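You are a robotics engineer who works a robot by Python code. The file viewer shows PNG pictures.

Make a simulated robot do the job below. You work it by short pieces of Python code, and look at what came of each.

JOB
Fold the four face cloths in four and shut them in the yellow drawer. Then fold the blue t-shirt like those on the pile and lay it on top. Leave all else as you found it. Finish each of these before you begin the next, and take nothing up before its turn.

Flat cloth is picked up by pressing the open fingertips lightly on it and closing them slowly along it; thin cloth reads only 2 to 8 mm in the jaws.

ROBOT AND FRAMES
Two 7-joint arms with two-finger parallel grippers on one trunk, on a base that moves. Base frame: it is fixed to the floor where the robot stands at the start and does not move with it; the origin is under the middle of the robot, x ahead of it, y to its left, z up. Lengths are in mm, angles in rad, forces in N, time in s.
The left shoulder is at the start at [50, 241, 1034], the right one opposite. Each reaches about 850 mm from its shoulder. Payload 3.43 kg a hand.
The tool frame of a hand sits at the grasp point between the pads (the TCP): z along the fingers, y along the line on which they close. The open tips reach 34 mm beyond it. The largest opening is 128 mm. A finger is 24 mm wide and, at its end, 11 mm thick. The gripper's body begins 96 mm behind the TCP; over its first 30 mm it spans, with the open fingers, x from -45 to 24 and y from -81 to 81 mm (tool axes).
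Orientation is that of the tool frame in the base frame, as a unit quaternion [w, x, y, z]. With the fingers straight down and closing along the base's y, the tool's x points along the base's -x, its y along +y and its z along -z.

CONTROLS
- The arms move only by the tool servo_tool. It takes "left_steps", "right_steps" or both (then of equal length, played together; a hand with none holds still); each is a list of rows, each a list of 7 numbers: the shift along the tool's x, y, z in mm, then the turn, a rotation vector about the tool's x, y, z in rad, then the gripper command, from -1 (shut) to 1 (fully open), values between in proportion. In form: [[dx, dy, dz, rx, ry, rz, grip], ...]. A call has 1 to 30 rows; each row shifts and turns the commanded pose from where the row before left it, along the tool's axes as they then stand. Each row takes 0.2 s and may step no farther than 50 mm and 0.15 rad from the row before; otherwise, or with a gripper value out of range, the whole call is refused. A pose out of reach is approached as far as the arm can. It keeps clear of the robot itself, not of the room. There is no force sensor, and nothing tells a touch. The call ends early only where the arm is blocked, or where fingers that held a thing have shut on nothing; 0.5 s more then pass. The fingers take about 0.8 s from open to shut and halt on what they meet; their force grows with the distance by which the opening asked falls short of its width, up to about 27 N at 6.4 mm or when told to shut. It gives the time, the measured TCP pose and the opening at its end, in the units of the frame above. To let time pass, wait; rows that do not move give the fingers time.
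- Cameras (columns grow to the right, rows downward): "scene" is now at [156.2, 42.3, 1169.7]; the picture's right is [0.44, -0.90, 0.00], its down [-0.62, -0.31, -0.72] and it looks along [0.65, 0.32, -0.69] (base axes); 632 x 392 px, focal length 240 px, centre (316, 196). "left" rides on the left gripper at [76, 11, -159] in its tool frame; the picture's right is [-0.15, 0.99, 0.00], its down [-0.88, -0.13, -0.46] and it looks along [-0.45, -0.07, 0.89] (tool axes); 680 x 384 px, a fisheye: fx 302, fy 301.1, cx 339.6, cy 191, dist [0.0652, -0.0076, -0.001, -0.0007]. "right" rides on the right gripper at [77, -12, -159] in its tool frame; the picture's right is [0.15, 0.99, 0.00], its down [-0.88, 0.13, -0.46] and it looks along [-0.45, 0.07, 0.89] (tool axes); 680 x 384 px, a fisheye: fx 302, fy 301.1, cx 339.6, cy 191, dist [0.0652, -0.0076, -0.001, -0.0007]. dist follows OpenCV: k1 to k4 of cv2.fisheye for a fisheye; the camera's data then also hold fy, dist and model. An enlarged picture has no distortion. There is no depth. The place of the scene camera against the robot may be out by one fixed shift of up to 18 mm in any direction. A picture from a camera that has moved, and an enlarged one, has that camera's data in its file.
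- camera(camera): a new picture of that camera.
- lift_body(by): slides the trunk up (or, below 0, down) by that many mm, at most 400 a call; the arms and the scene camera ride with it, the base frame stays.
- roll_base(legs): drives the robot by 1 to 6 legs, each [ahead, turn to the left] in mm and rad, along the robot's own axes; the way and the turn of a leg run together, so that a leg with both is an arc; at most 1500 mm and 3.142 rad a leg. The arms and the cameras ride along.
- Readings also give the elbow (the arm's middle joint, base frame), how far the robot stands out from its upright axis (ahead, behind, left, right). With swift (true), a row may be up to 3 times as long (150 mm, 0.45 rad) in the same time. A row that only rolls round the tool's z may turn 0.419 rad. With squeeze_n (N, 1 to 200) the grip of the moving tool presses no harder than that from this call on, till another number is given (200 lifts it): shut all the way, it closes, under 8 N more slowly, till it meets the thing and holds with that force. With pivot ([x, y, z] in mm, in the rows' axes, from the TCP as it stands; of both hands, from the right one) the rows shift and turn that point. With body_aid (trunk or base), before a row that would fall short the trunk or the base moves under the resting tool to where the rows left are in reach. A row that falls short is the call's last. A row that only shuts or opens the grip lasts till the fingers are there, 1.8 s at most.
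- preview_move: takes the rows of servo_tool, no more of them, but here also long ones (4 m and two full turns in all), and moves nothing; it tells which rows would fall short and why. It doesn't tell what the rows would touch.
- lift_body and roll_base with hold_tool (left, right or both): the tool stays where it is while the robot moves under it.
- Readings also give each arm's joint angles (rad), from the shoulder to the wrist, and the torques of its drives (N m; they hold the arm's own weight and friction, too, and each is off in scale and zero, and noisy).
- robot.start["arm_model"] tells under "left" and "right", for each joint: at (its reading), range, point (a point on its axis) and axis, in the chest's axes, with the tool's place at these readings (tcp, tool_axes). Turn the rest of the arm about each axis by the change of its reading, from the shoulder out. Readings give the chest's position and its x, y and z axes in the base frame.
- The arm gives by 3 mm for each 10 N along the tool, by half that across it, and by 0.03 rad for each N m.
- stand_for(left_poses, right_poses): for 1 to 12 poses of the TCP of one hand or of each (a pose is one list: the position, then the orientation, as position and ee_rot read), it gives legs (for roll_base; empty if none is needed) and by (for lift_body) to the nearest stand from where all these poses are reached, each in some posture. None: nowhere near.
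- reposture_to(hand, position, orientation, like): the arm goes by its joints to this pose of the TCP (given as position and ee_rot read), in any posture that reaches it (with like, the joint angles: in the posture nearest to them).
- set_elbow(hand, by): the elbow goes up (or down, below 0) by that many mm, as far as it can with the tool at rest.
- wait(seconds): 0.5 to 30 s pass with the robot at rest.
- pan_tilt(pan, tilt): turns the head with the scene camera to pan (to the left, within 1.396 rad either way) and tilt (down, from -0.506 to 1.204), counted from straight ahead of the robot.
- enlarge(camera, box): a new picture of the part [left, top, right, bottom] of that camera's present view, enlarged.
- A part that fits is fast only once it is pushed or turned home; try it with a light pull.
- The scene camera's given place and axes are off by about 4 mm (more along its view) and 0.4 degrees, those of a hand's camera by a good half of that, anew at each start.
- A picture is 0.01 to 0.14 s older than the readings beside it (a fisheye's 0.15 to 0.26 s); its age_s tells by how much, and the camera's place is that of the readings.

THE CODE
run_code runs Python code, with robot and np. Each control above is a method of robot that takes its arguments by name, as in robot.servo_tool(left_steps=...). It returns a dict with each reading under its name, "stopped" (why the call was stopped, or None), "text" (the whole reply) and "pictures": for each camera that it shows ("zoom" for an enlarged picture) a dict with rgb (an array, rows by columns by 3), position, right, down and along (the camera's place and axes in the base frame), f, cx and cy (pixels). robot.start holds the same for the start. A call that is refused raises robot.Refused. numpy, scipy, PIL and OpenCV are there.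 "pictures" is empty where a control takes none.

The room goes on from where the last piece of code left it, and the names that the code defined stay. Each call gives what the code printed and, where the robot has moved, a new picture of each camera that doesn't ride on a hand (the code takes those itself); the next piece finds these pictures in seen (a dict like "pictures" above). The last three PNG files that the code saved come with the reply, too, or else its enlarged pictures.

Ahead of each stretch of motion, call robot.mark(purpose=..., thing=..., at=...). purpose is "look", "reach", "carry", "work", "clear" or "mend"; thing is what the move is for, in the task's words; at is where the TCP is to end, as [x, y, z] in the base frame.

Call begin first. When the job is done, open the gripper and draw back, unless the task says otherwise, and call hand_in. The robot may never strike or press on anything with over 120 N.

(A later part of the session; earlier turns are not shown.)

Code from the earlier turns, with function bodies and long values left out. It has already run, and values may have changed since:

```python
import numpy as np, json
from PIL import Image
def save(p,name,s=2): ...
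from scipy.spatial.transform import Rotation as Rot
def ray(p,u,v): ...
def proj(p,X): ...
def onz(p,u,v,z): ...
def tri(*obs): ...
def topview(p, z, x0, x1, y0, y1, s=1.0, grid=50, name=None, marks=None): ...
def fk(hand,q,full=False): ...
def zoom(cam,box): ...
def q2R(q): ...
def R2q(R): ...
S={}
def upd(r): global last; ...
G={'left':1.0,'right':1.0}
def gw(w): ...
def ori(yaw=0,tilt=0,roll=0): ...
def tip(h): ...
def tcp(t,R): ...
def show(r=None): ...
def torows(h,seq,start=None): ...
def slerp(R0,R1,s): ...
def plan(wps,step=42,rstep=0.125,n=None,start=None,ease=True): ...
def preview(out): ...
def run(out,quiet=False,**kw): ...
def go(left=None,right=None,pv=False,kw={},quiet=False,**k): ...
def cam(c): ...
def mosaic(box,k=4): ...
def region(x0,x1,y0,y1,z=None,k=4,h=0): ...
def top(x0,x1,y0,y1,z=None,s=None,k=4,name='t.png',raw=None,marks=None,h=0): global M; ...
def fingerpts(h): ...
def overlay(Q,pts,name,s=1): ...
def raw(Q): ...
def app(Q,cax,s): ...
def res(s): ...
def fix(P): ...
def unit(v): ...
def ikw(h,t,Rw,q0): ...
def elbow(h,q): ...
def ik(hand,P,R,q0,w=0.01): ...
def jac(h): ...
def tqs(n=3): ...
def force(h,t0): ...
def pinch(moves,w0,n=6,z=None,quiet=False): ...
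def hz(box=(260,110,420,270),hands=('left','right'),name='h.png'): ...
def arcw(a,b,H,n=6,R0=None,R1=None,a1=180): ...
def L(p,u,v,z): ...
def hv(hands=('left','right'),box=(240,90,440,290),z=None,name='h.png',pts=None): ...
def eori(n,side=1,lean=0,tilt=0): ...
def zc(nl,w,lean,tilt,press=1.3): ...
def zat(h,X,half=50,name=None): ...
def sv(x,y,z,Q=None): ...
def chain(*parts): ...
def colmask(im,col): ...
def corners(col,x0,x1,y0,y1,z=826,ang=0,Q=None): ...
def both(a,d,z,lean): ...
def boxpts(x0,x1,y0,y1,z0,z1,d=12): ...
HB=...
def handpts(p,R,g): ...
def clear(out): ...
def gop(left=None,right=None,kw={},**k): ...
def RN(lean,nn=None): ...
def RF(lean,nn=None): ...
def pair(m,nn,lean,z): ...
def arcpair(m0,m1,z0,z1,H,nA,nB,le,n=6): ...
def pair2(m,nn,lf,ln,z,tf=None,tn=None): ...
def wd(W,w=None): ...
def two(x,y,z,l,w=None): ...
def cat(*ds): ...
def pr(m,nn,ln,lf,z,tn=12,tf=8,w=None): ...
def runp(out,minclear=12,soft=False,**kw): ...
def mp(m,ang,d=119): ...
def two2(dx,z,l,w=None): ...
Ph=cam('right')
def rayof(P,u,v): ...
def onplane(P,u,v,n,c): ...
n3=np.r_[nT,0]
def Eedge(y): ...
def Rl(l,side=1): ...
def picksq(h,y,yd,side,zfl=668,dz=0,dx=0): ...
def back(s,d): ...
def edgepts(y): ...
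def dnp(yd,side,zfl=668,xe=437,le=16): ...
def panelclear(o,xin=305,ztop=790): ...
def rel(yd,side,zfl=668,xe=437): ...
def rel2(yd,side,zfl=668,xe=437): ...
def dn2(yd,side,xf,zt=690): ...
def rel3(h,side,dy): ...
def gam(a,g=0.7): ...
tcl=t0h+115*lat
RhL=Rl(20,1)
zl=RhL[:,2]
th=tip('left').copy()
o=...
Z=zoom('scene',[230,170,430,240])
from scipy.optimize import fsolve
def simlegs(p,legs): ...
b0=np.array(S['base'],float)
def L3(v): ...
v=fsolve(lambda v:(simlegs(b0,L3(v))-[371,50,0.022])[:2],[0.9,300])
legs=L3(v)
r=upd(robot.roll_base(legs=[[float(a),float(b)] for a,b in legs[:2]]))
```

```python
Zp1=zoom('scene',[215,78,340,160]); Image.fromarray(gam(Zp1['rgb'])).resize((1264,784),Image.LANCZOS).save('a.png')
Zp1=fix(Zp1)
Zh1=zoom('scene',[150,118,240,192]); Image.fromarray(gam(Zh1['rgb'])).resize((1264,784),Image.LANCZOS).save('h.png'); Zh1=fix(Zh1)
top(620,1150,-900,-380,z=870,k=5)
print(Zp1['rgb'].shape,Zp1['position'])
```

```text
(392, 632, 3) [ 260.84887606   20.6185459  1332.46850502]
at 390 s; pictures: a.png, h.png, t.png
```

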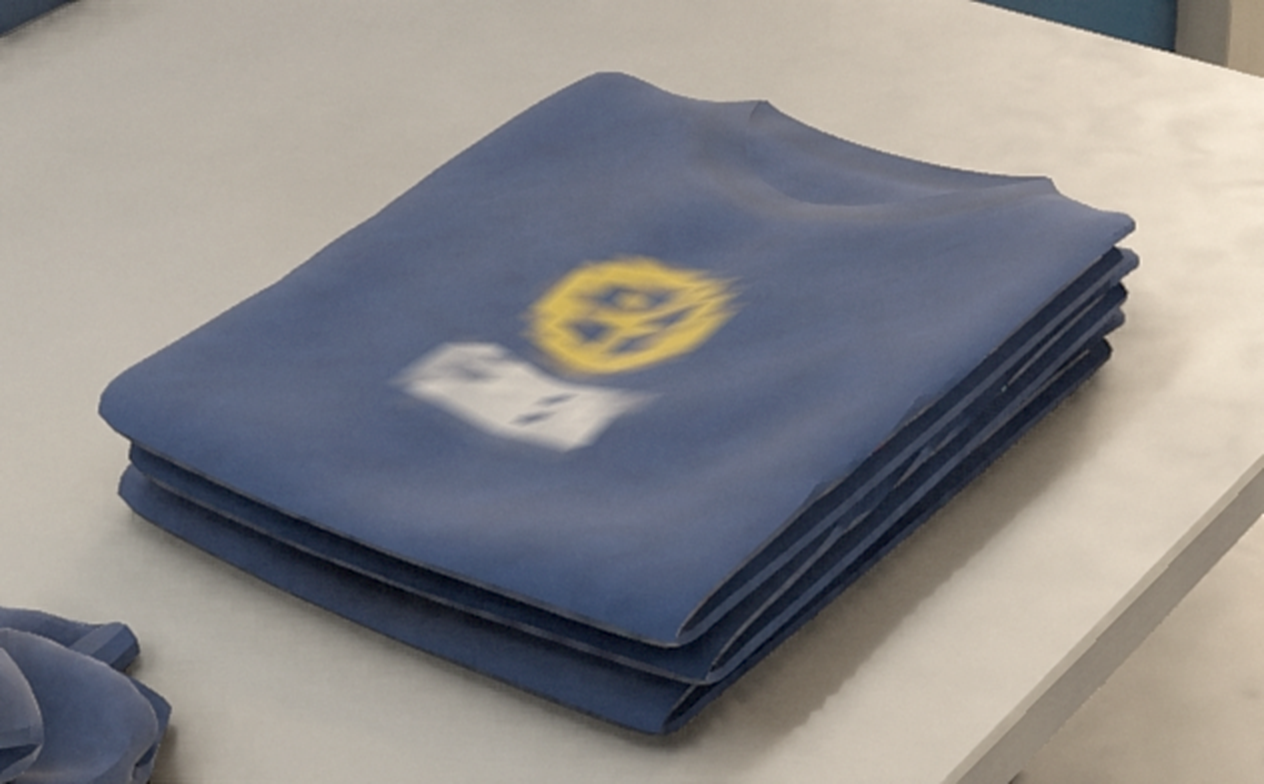

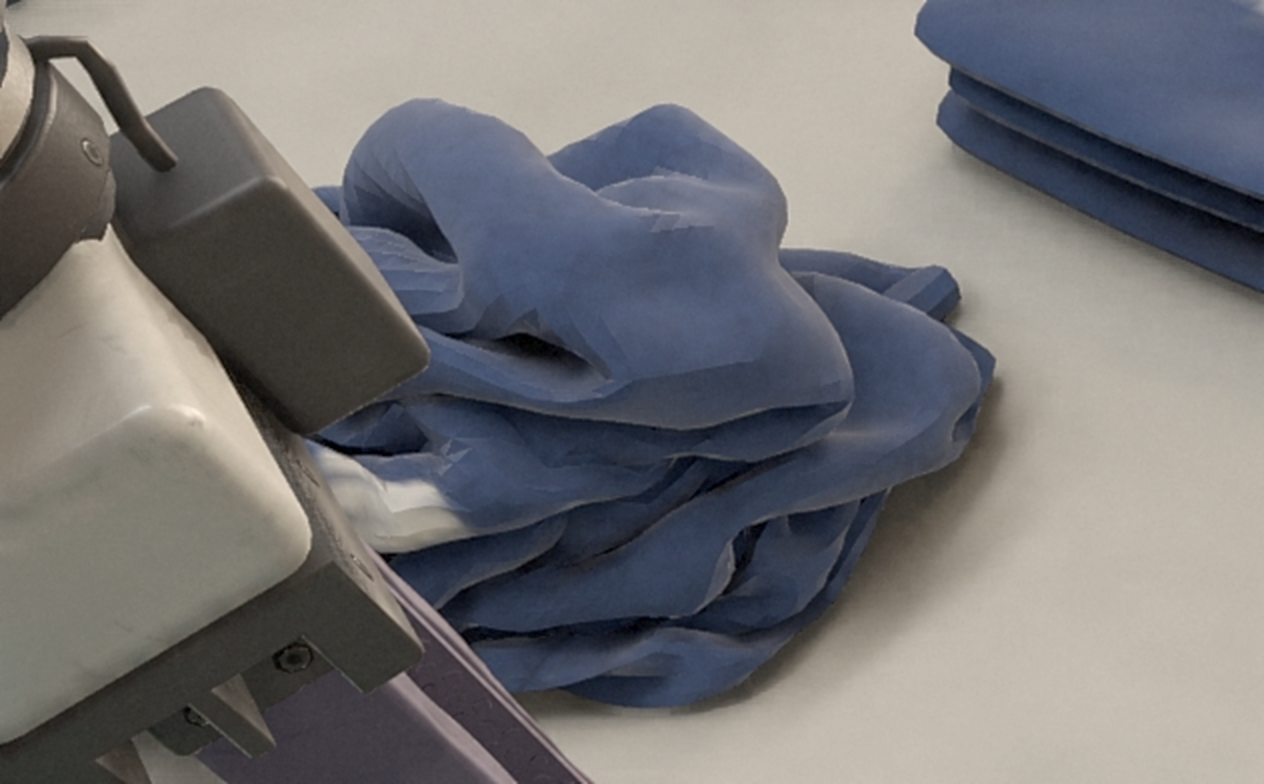

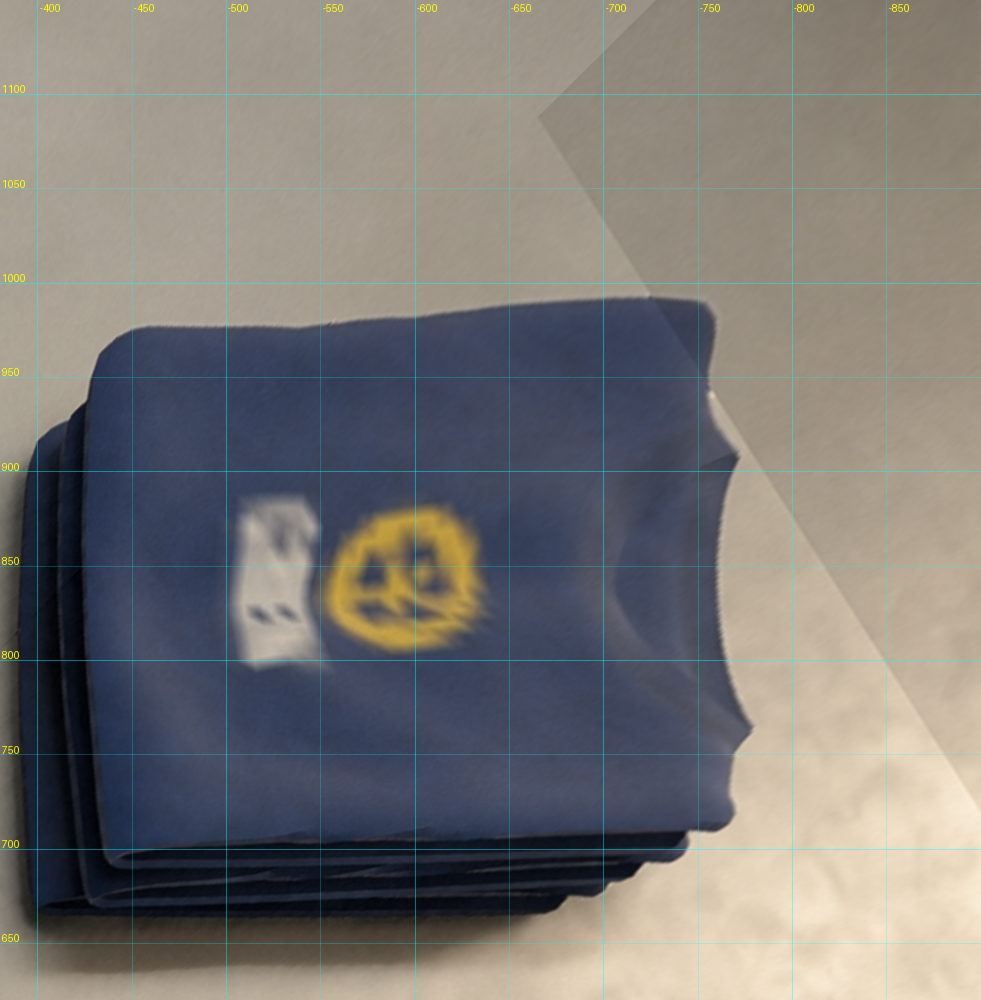

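```python
b=np.array(S['base'],float)
a=0.022-b[2]
v=fsolve(lambda d:simlegs(b,[[d[0],a]])[0]-371,[230.]);print(v,simlegs(b,[[v[0],a]]))
r=upd(robot.roll_base(legs=[[float(v[0]),float(a)]]));show(r)
```

```text
[235.71281424] [3.71000000e+02 4.79843013e+01 2.20000000e-02]
t 393.6 stopped None base [369.0, 48.5, 0.024] chest z 1220.8
  left tip [814.8 295.3 963.7] z [ 0.13 -0.14 -0.98] y [0.76 0.64 0.01] w 44.9 el [ 576.  551. 1252.] q [ 1.78  1.05 -1.8   1.98  1.64 -1.3   0.02]
  right tip [ 809.6 -195.9  943.7] z [ 0.24  0.01 -0.97] y [-0.97 -0.02 -0.24] w 40.0 el [ 591. -456. 1189.] q [ 1.34  1.09 -1.37  2.18  1.27 -1.52 -0.49]
at 394 s; pictures: scene
```

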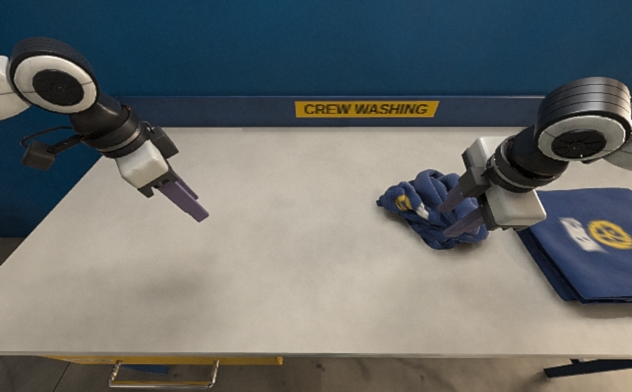

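```python
Zh2=zoom('scene',[368,160,498,255]); Image.fromarray(gam(Zh2['rgb'])).resize((1264,784),Image.LANCZOS).save('a.png'); Zh2=fix(Zh2)
Pr=cam('right');Pl=cam('left')
Image.fromarray(gam(np.vstack([Pl['rgb'],Pr['rgb']]))).resize((1360,1536),Image.LANCZOS).save('h.png')
T,RT,pts,axs=fk('right',S['right']['q'],True);P=(S['cax']@pts.T).T+S['chest'];print(P.round(), np.linalg.norm(P[5]-tip('right')))
```

```text
[[ 425. -130. 1221.]
 [ 427. -194. 1221.]
 [ 471. -275. 1211.]
 [ 591. -456. 1189.]
 [ 652. -380. 1193.]
 [ 744. -198. 1205.]
 [ 757. -198. 1152.]] 269.5337267252214
at 394 s; pictures: a.png, h.png
```

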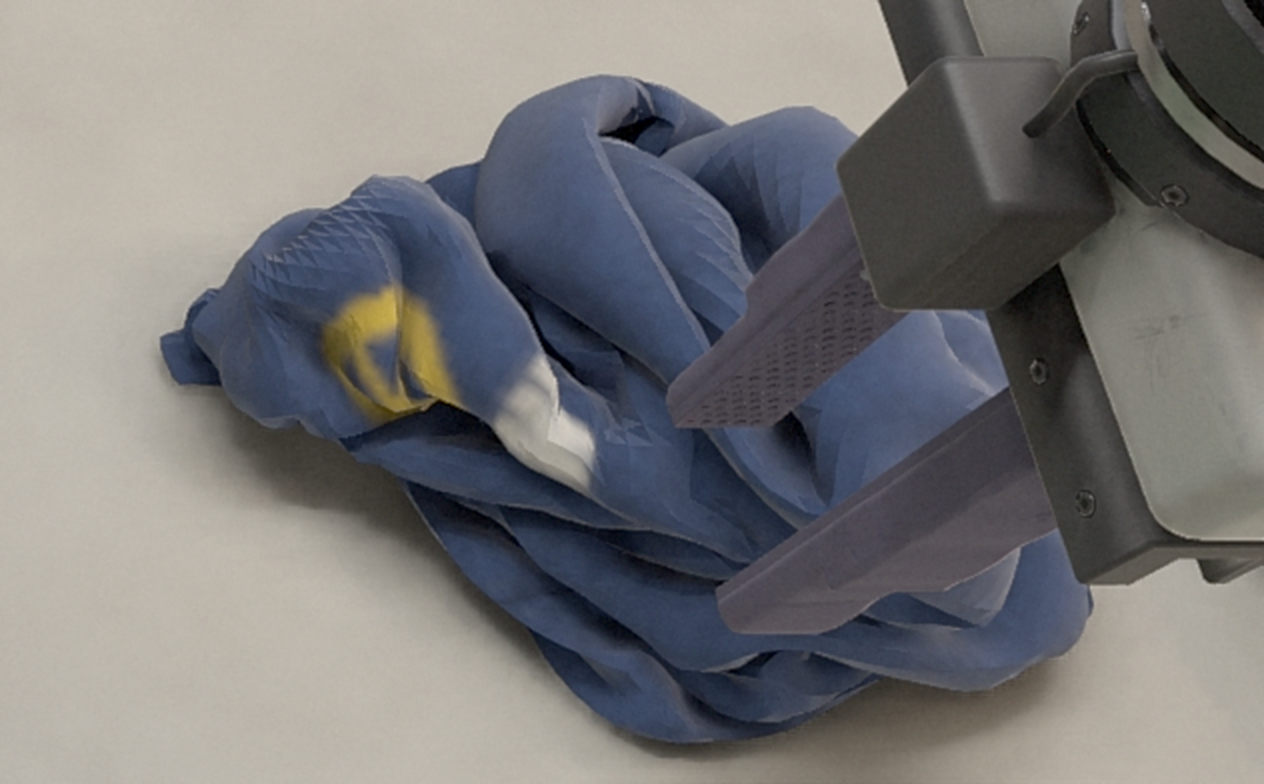

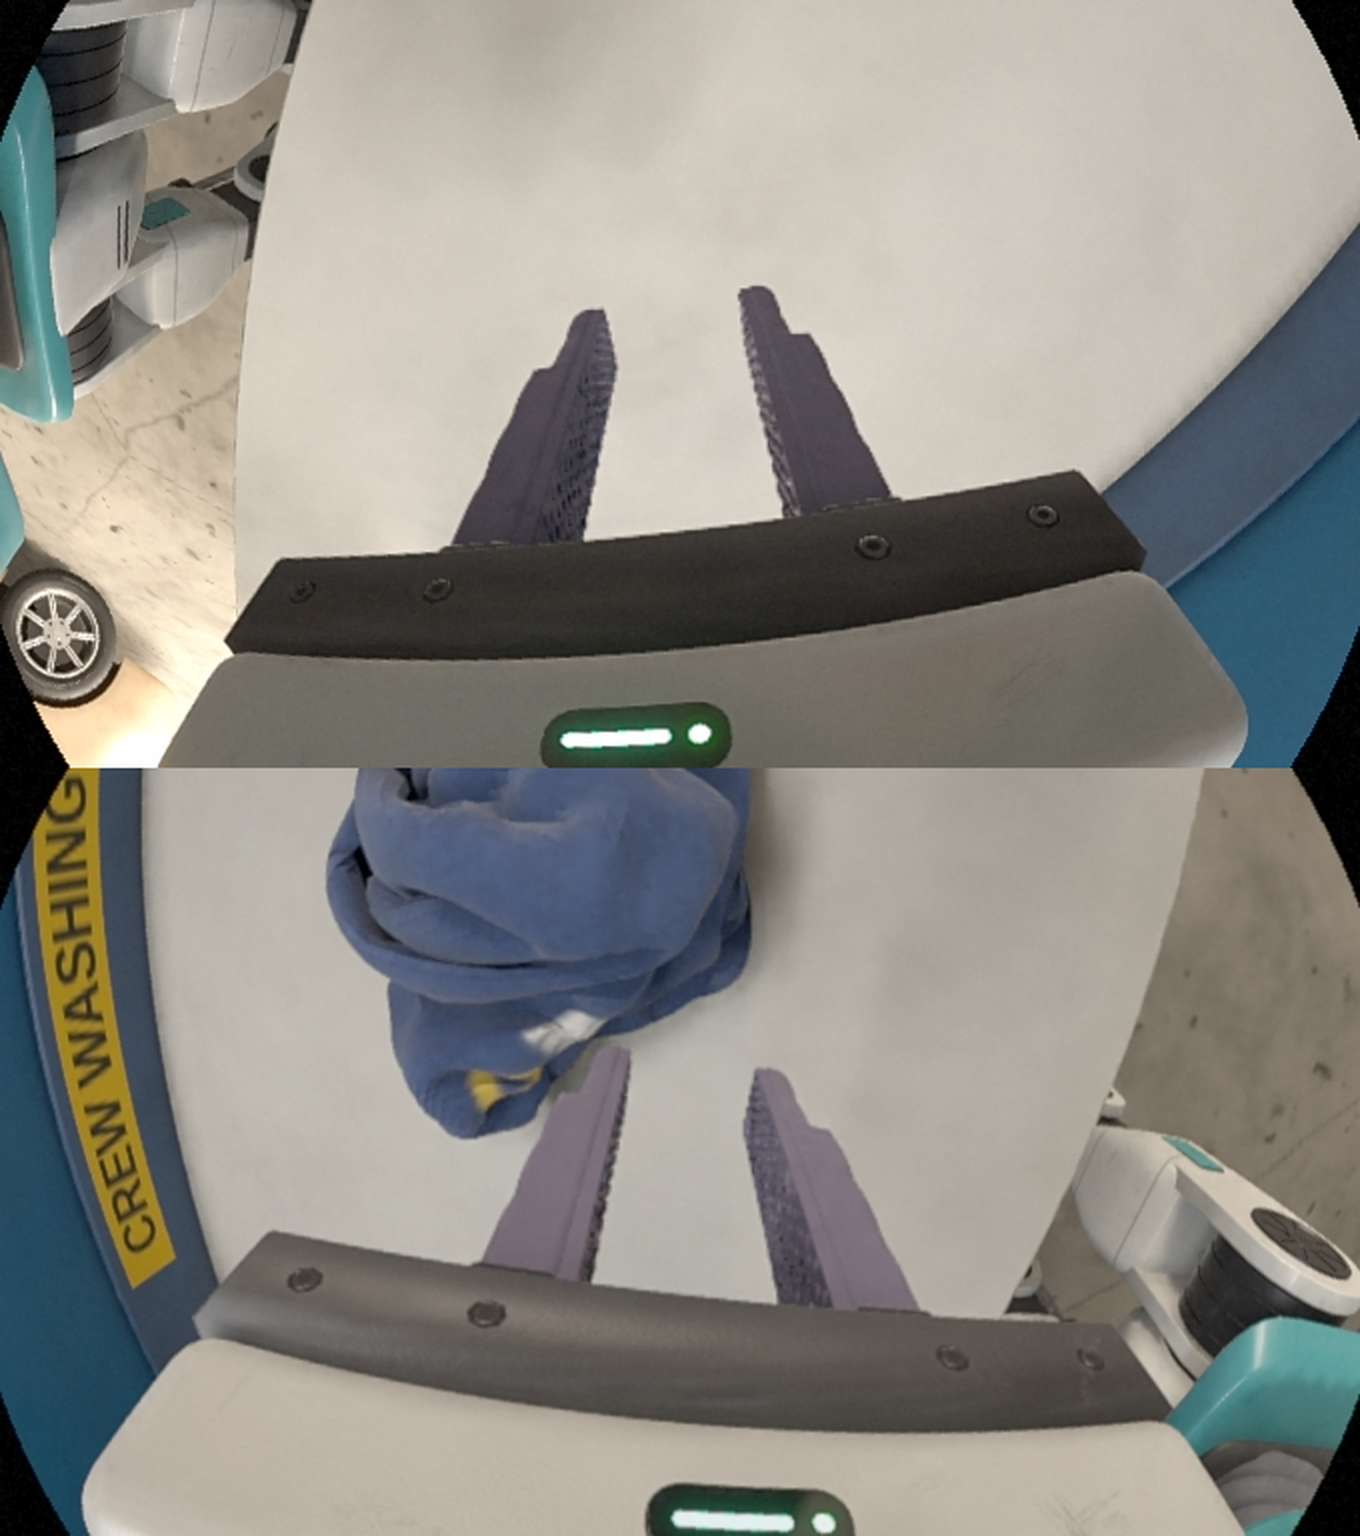

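```python
Za=zoom('scene',[368,170,440,222]); Image.fromarray(gam(Za['rgb'])).resize((1264,784),Image.LANCZOS).save('a.png'); Za=fix(Za)
Zb=zoom('right',[180,100,300,210]); Image.fromarray(gam(Zb['rgb'])).resize((1020,1020),Image.LANCZOS).save('h.png')
top(780,1130,-420,-60,z=850,k=6)
```

```text
at 394 s; pictures: a.png, h.png, t.png
```

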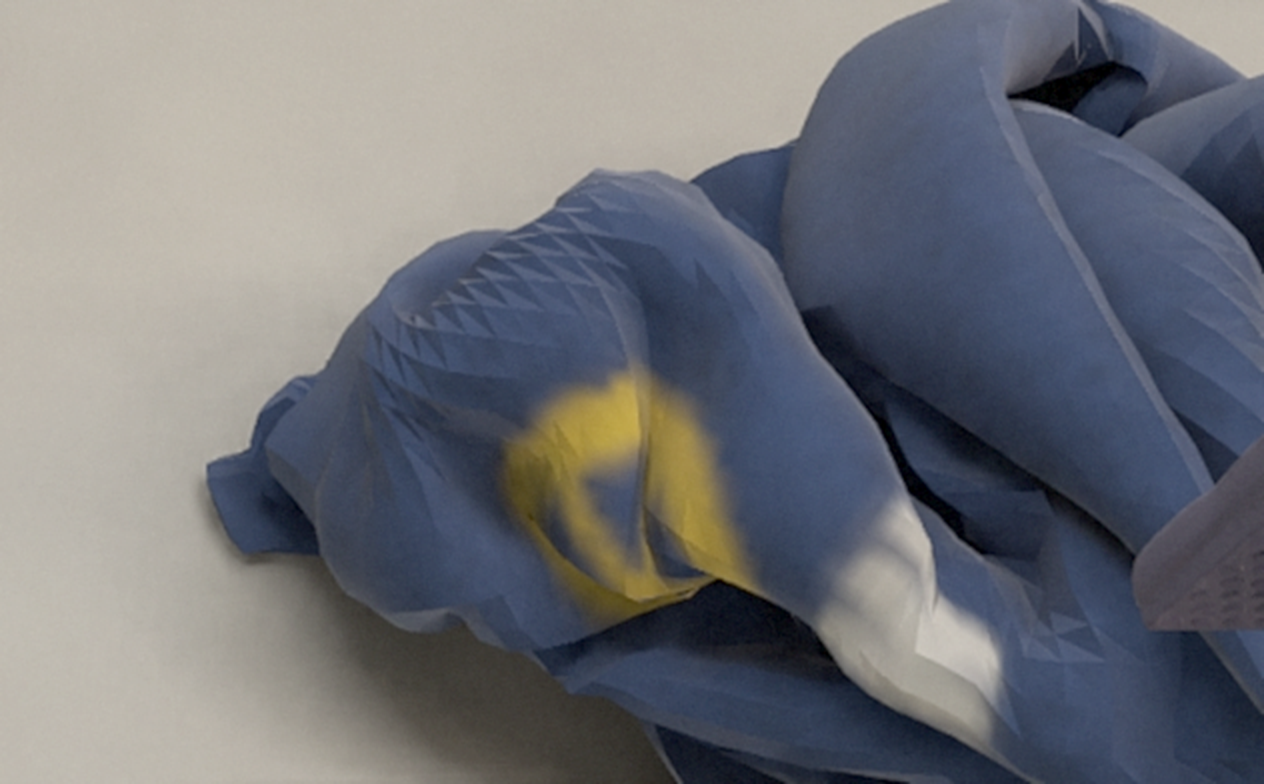

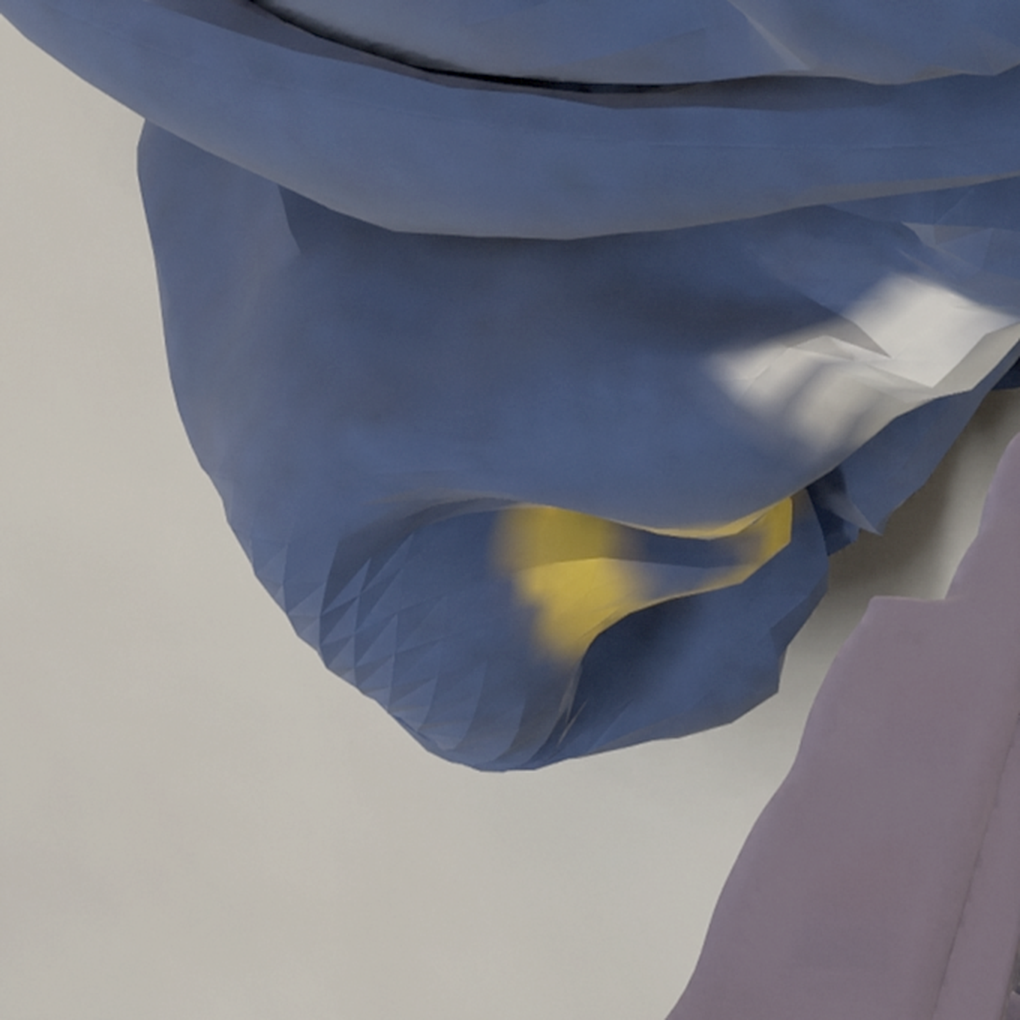

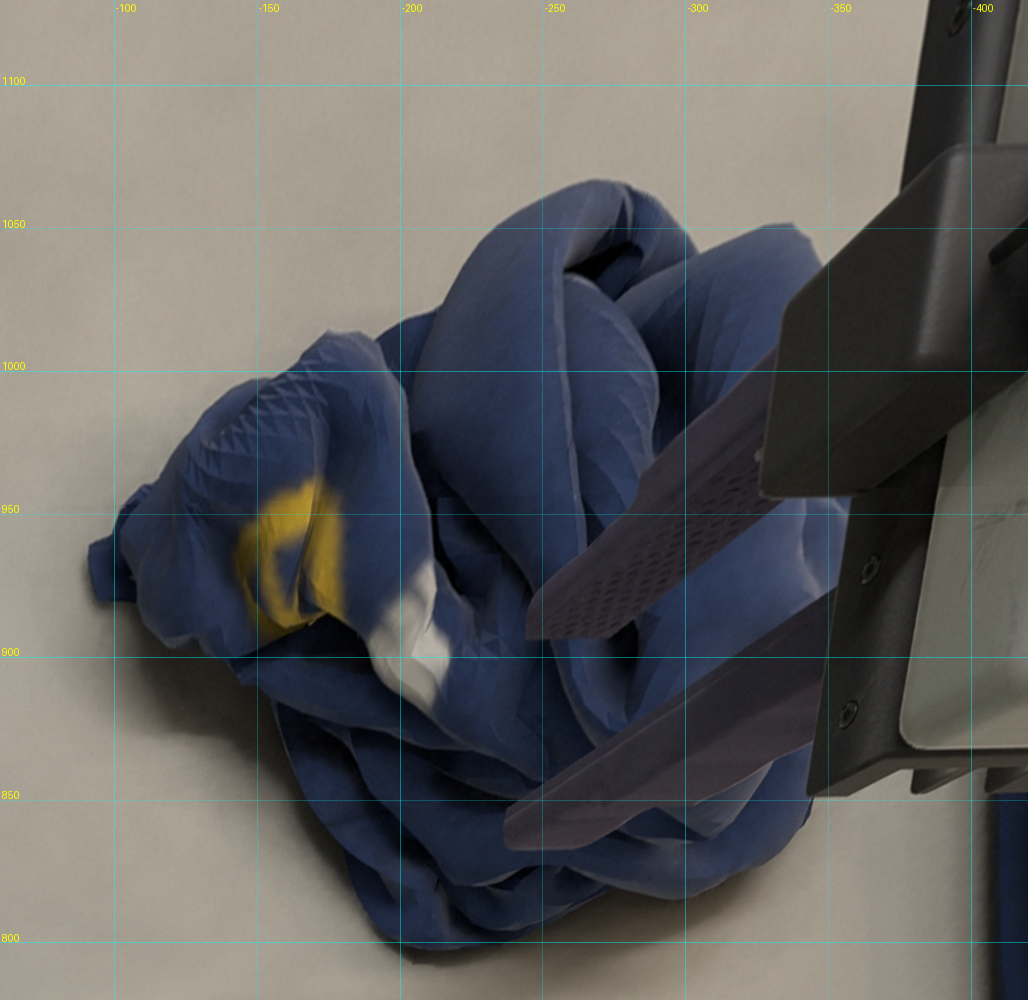

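```python
pa=onz(Za,207/2,465/2,830);pb=onz(Za,245/2,555/2,828);pc=onz(Za,318/2,553/2,828);print(pa,pb,pc)
Rt=ori(-68,35)
tab=np.array([948,-104,829.])
robot.mark(purpose='reach',thing='blue t-shirt',at=tcp(tab,Rt).round().tolist())
gop(left=[((880,90,935),ori(-62,26),48),(tab-75*Rt[:,2],Rt,50)])
Zl=zat('left',tab+[0,-20,15],75);Image.fromarray(gam(Zl['rgb'])).resize((1100,1100),Image.LANCZOS).save('h.png')
```

```text
[955.91978231 -97.4742062  830.        ] [ 936.56082556 -101.92305658  828.        ] [ 937.30493576 -115.0430768   828.        ]
clear (121, 10, 981)
t 396.4 stopped None base [369.2, 48.5, 0.024] chest z 1221.3
  left tip [931.3 -64.4 891.3] z [ 0.22 -0.54 -0.82] y [0.93 0.37 0.  ] w 50.8 el [ 718.  331. 1171.] q [ 1.41  0.18 -1.7   1.27  1.55 -0.77 -0.15]
  right tip [ 809.7 -195.7  943.9] z [ 0.24  0.01 -0.97] y [-0.97 -0.02 -0.24] w 40.0 el [ 591. -456. 1189.] q [ 1.34  1.09 -1.37  2.18  1.27 -1.52 -0.49]
  rows 11 err {'left': array([-0.6, -0.2,  0.8])}
at 396 s; pictures: scene, h.png
```

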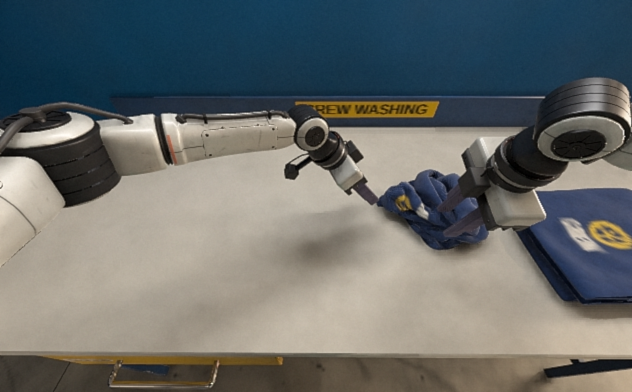

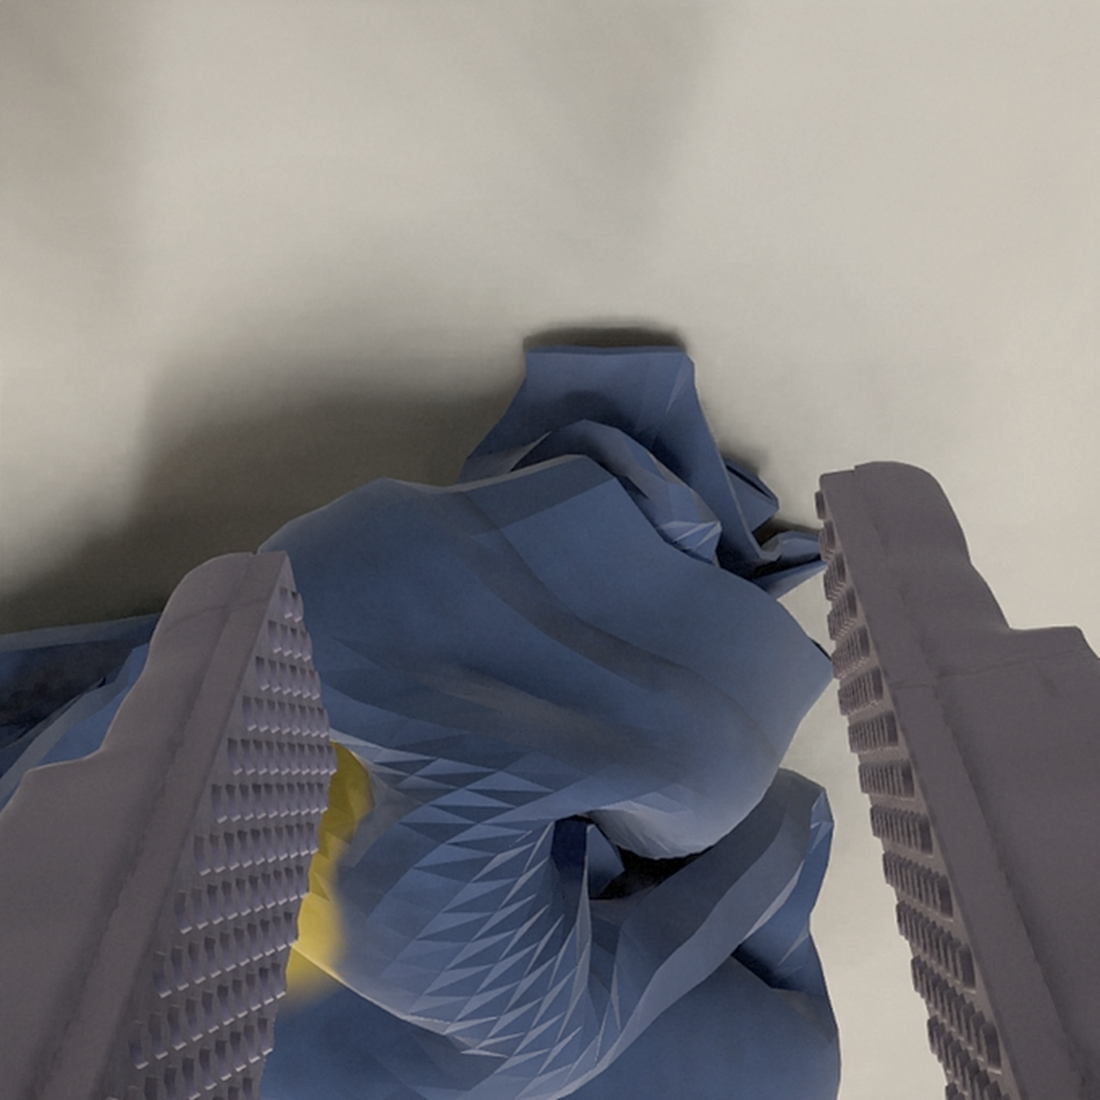

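```python
k=Zl['rgb'].shape[0]/1100
print(tri((Zl,527*k,350*k),(Za,245/2,555/2)),tri((Zl,685*k,347*k),(Za,207/2,465/2)))
print(tri((Zl,575*k,455*k),(Za,267/2,447/2)),tri((Zl,385*k,480*k),(Za,322/2,562/2)))
print(HB.min(0),HB.max(0))
```

```text
(array([ 940.6, -103.5,  823.6]), [0.4, 0.4]) (array([961.1, -99.3, 824.2]), [0.1, 0.1])
(array([ 947.1, -103.9,  842.3]), [2.2, 2.2]) (array([ 922.7, -110.2,  842.5]), [0.6, 0.6])
[ -64.40522845  -83.         -301.91355907] [105.  83. -96.]
at 396 s; pictures: none, as the robot has not moved
```

```python
Rt=ori(-72,30)
g=np.array([953,-117,828.5])
gop(left=[(g-25*Rt[:,2],Rt,52),(g,Rt,52)],step=22)
pinch({'left':[0,0,0]},52,n=5)
Zl=zat('left',tip('left'),70);Image.fromarray(gam(Zl['rgb'])).save('h.png')
```

```text
clear (80, 4, 929)
t 397.9 stopped None base [369.2, 48.5, 0.024] chest z 1221.3
  left tip [ 952.6 -116.4  827.8] z [ 0.15 -0.48 -0.87] y [ 0.95  0.31 -0.01] w 50.8 el [ 704.  217. 1133.] q [ 1.28 -0.19 -1.63  0.65  1.66 -0.88 -0.53]
  right tip [ 809.7 -195.8  943.9] z [ 0.24  0.01 -0.97] y [-0.97 -0.02 -0.24] w 40.0 el [ 591. -456. 1189.] q [ 1.34  1.09 -1.37  2.18  1.27 -1.52 -0.49]
  rows 5 err {'left': array([-0.2,  0.6, -0.7])}
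t 405.2 stopped None base [369.2, 48.5, 0.024] chest z 1221.3
  left tip [ 953.  -116.8  828.8] z [ 0.15 -0.48 -0.87] y [ 0.95  0.31 -0.01] w 6.5 el [ 704.  216. 1133.] q [ 1.28 -0.19 -1.62  0.65  1.66 -0.88 -0.54]
  right tip [ 809.6 -195.8  943.8] z [ 0.24  0.01 -0.97] y [-0.97 -0.02 -0.24] w 40.0 el [ 591. -456. 1189.] q [ 1.34  1.09 -1.37  2.18  1.27 -1.52 -0.49]
  rows 7 err {'left': array([ 0.4, -0.3,  1. ])}
at 406 s; pictures: scene, h.png
```

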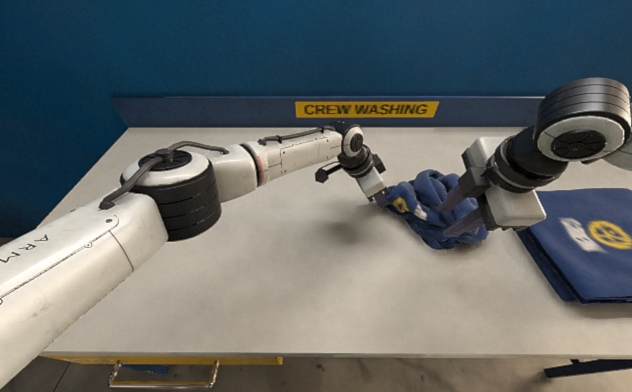

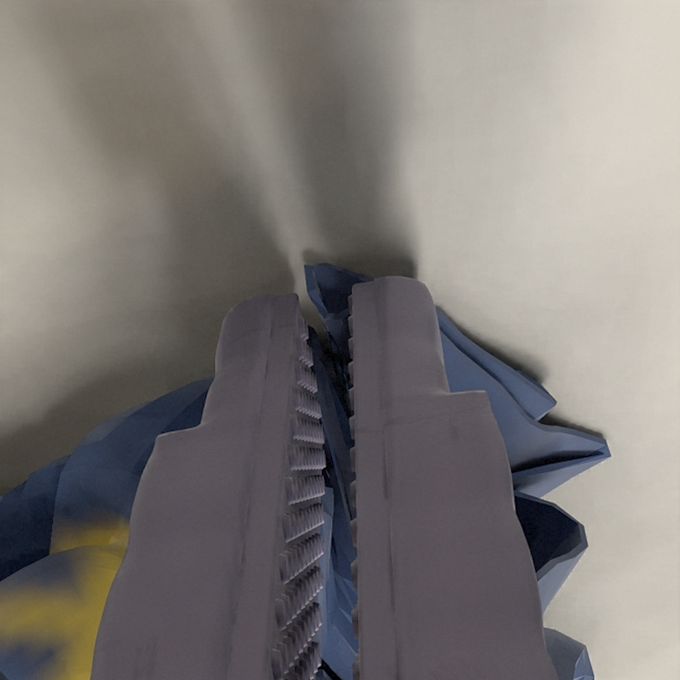

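```python
robot.mark(purpose='work',thing='blue t-shirt',at=[880,120,1560])
o=plan({'left':[((945,-85,900),ori(-70,36),None),((915,10,1150),ori(-60,55),None),((900,70,1400),ori(-52,72),None),((900,90,1570),ori(-48,82),None)],
        'right':[((790,-205,965),None,None),((770,-235,1030),ori(70,35),None),((760,-240,1090),ori(52,58),None),((760,-235,1110),ori(45,66),50)]},step=34)
runp(o)
r=upd(robot.pan_tilt(pan=0.05,tilt=0.3))
```

```text
clear (96, 0, 946)
t 411.5 stopped None base [369.2, 48.5, 0.024] chest z 1221.2
  left tip [ 897.6   86.  1570.5] z [ 0.66 -0.73 -0.14] y [0.74 0.67 0.01] w 6.2 el [ 617.  457. 1385.] q [ 2.21  0.61 -1.14  1.4   1.78 -0.98  0.23]
  right tip [ 760.4 -234.9 1110.2] z [ 0.65  0.65 -0.41] y [-0.71  0.71  0.  ] w 50.1 el [ 293. -474. 1240.] q [ 1.45  2.11 -1.5   2.37  2.48 -0.6  -1.02]
  rows 27 err {'left': array([-2.5, -4. ,  0.6]), 'right': array([0.5, 0.2, 0.3])}
at 413 s; pictures: scene
```

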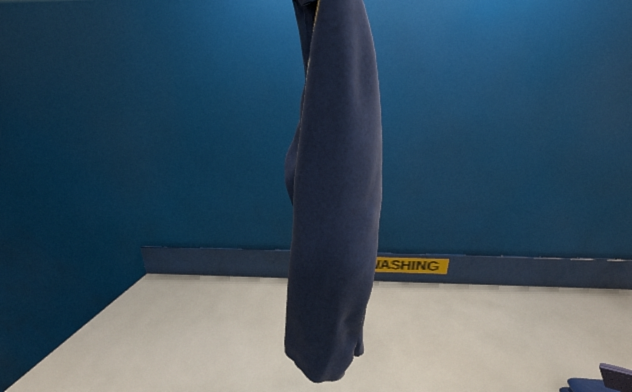

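```python
P1=fix(cam('scene'))
r=upd(robot.pan_tilt(pan=0.05,tilt=-0.05))
P2=fix(cam('scene'))
Za=zoom('scene',[200,40,440,220]);Zb=zoom('scene',[200,200,440,380])
Image.fromarray(gam(np.vstack([Za['rgb'],Zb['rgb']]),0.55)).resize((1106,1372),Image.LANCZOS).save('a.png')
Pr=cam('right');Pl=cam('left')
Image.fromarray(gam(np.vstack([Pl['rgb'],Pr['rgb']]),0.6)).resize((1360,1536),Image.LANCZOS).save('h.png')
```

```text
at 414 s; pictures: scene, a.png, h.png
```

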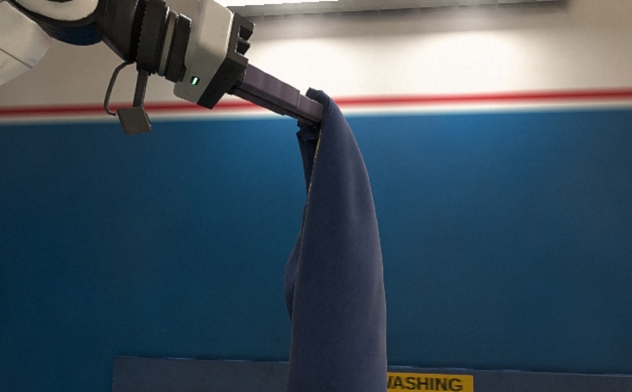

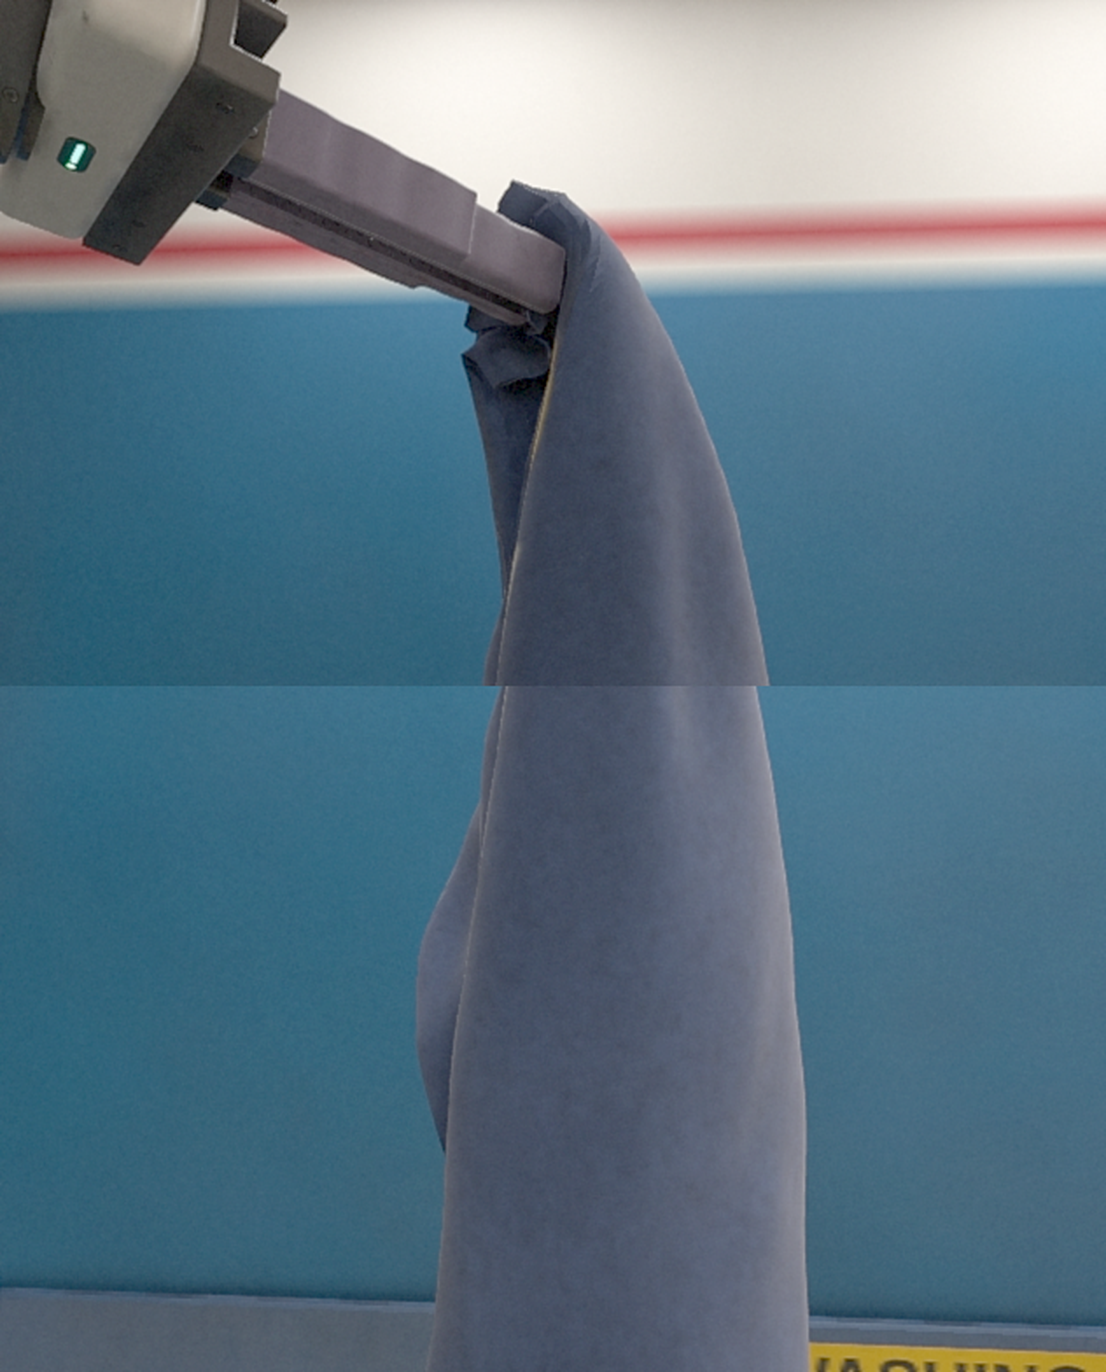

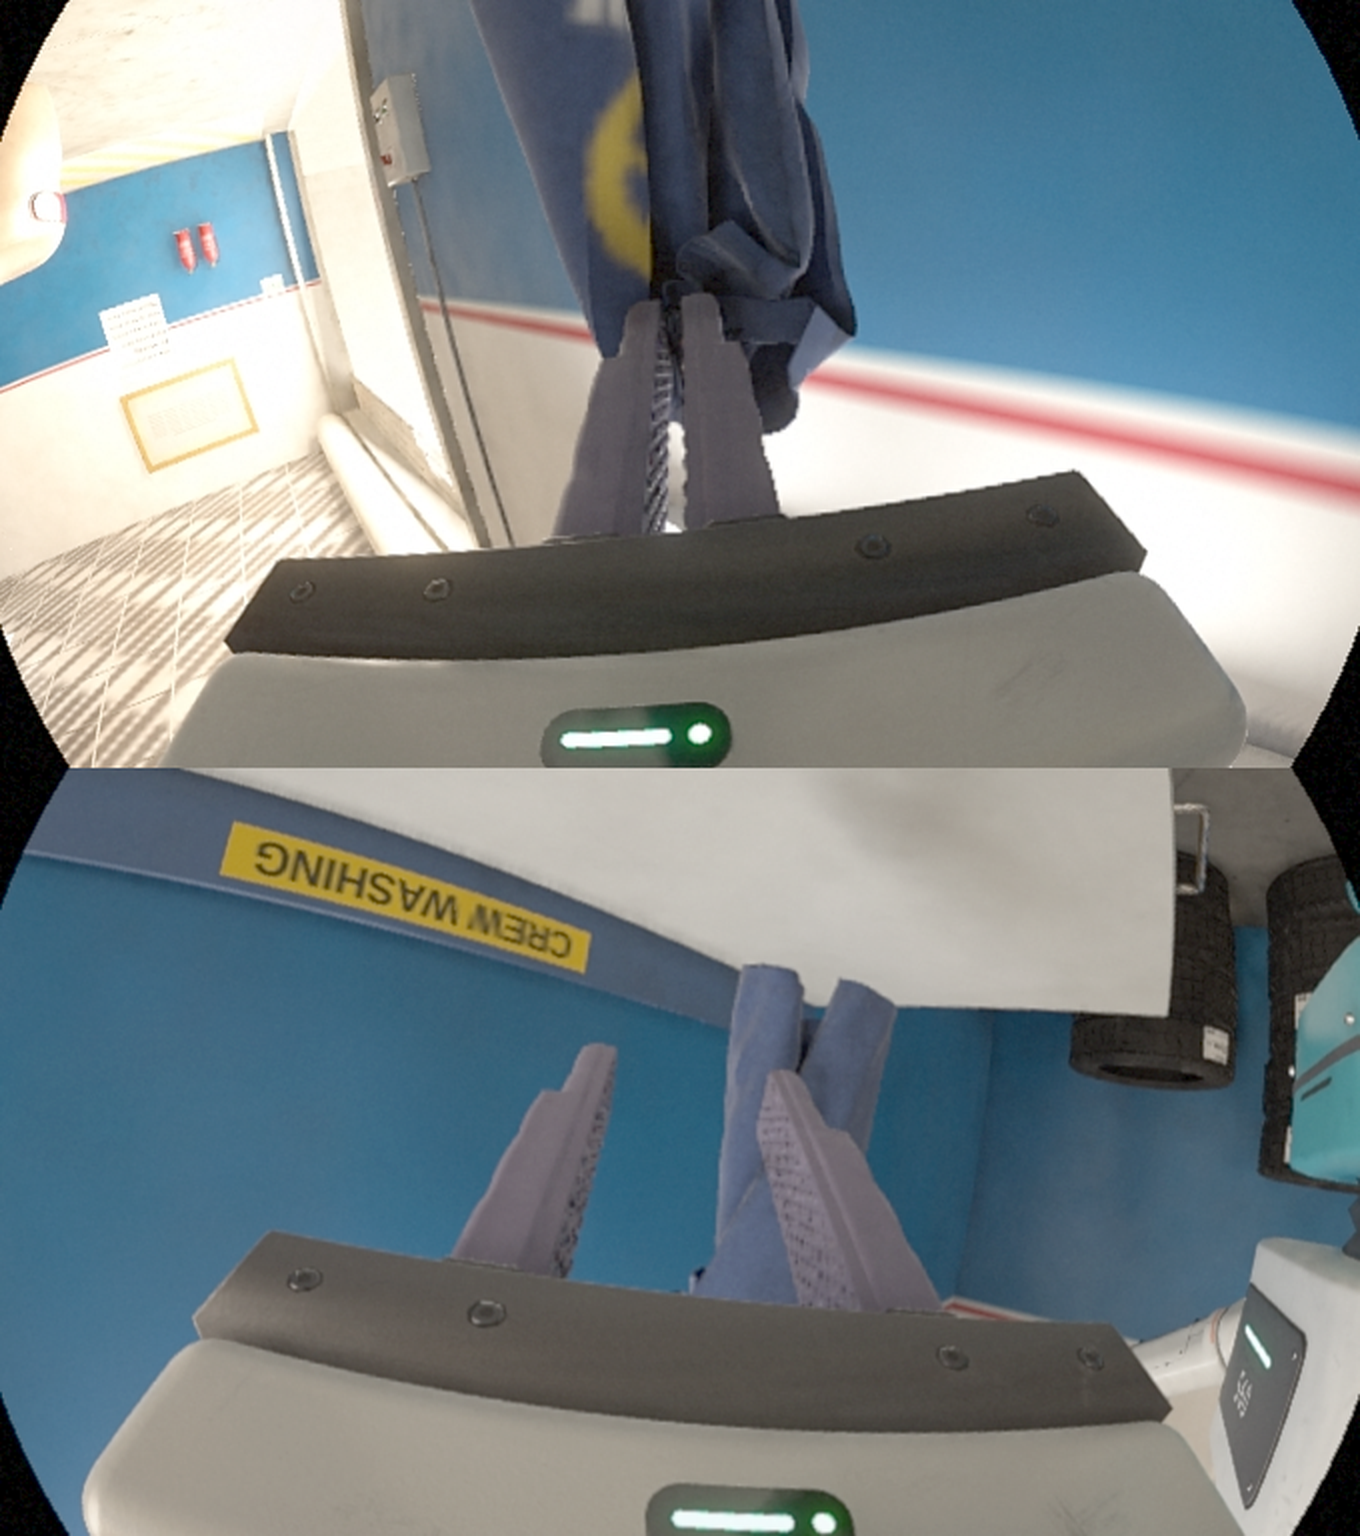

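```python
print(onplane(P1,320,381,[1,0,0],880))
for yw,t in [(70,(820,190,1560)),(80,(800,210,1560)),(90,(780,230,1550)),(100,(760,250,1550))]:
    o=plan({'left':[((880,130,1565),ori(5,84),None),(t,ori(yw,84),None)]},step=34,rstep=0.12)
    print(yw,preview(o)[:300],clear(o))
```

```text
[880.          79.9831572  919.78927386]
70 left hand would fall short: row 19, 20 (row 19: the arm would meet the robot's body; short by 4.0 mm and 0.07 rad; no clear posture reaches the last pose from here; it does with the tool turned by [-0.017, -0.035, -0.262] rad about the base axes; with body_aid the robot looks for a place from which  (368, 16, 1089)
80 left hand would fall short: row 19, 20, 21, 22 (row 19: the arm would meet the robot's body; short by 6.0 mm and 0.087 rad; no clear posture reaches the last pose from here; it does with the tool turned by [0.0, -0.035, -0.262] rad about the base axes; with body_aid the robot looks for a place from  (372, 16, 1089)
90 left hand would fall short: row 19, 20, 21, 22, 23, 24 (row 19: the arm would meet the robot's body; short by 6.0 mm and 0.07 rad; no clear posture reaches the last pose from here; it does with the tool turned by [0.0, -0.052, -0.524] rad about the base axes; with body_aid the robot looks for a plac (371, 16, 1089)
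100 left hand would fall short: row 19, 20, 21, 22, 23, 24, 25 (row 19: the arm would meet the robot's body; short by 9.0 mm and 0.105 rad; no clear posture reaches the last pose from here; it does with the tool turned by [0.367, 0.017, -0.367] rad about the base axes; with body_aid the robot looks for  (373, 16, 1089)
at 414 s; pictures: scene
```

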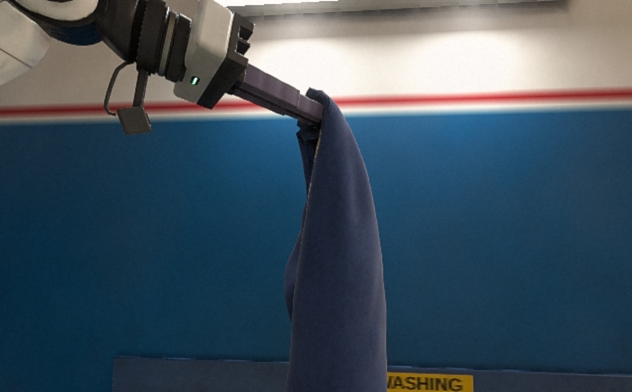

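```python
def rollz(R,deg): return R@Rot.from_euler('z',deg,degrees=True).as_matrix()
cands={}
for nm,(yw,ro) in dict(a=(-15,-125),b=(-15,-140),c=(-60,150)).items():
    R1=rollz(ori(yw,52),ro);Rm=rollz(ori((yw-48)/2,64),ro/2)
    o=plan({'left':[((890,95,1525),Rm,None),((880,100,1490),R1,None)]},step=34,rstep=0.135);cands[nm]=o
    q=S['left']['q']
    for p,R,g in o['left']: q,e,er=ikw('left',p+34*R[:,2],R,q)
    print(nm,len(o['left']),preview(o)[:200],clear(o),q.round(2),R1[:,1].round(2))
```

```text
a 22 every row is in reach (479, 21, 1089) [ 2.56  0.32 -1.49  1.21  1.77 -1.53  2.91] [-0.64 -0.42 -0.65]
b 24 every row is in reach (480, 22, 1089) [ 2.94  0.23 -2.16  1.21  2.36 -1.19  2.98] [-0.58 -0.64 -0.51]
c 24 every row is in reach (486, 23, 1089) [ 2.2   0.36 -0.97  0.92  1.88 -1.66 -2.76] [-0.6  -0.7   0.39]
at 414 s; pictures: scene
```

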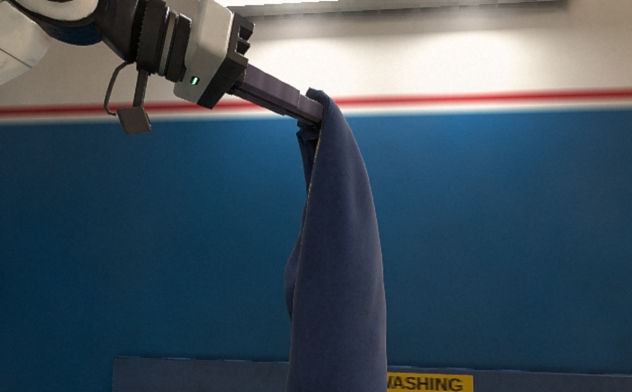

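```python
R1=rollz(ori(-60,52),140);Rm=rollz(ori(-54,64),70)
o=plan({'left':[((890,95,1525),Rm,None),((880,100,1492),R1,None)],'right':[((775,-190,1165),ori(54,76),None),((790,-140,1220),ori(62,86),None)]},step=34,rstep=0.15)
runp(o)
r=upd(robot.pan_tilt(pan=0.1,tilt=0.25))
def gam(a,g=0.6): return (255*(a/255.)**g).astype(np.uint8)
def look2(bs1=(216,30,416,200),bs2=(216,190,416,360),hand='right'):
    global Za,Zb,Ph
    Za=zoom('scene',bs1);Zb=zoom('scene',bs2)
    Image.fromarray(gam(np.vstack([Za['rgb'],Zb['rgb']]),0.55)).resize((1264,1568),Image.LANCZOS).save('a.png');Za=fix(Za);Zb=fix(Zb)
    if hand: Ph=cam(hand);Image.fromarray(gam(Ph['rgb'][::-1,::-1],0.6)).resize((1360,768),Image.LANCZOS).save('h.png')
look2()
```

```text
clear (351, 22, 1091)
t 419.4 stopped None base [369.2, 48.4, 0.024] chest z 1221.2
  left tip [ 880.1   99.4 1492.7] z [ 0.39 -0.69 -0.61] y [-0.47 -0.72  0.51] w 5.5 el [ 644.  385. 1406.] q [ 2.21  0.35 -0.97  0.91  1.89 -1.66 -2.59]
  right tip [ 789.7 -140.  1219.8] z [ 0.47  0.88 -0.07] y [-0.88  0.47 -0.  ] w 50.1 el [ 391. -502. 1207.] q [ 1.82  1.78 -1.72  2.25  2.88 -0.61 -1.28]
  rows 23 err {'left': array([ 0.2, -0.4,  0.6]), 'right': array([-0.4,  0. , -0.2])}
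at 421 s; pictures: scene, a.png, h.png
```

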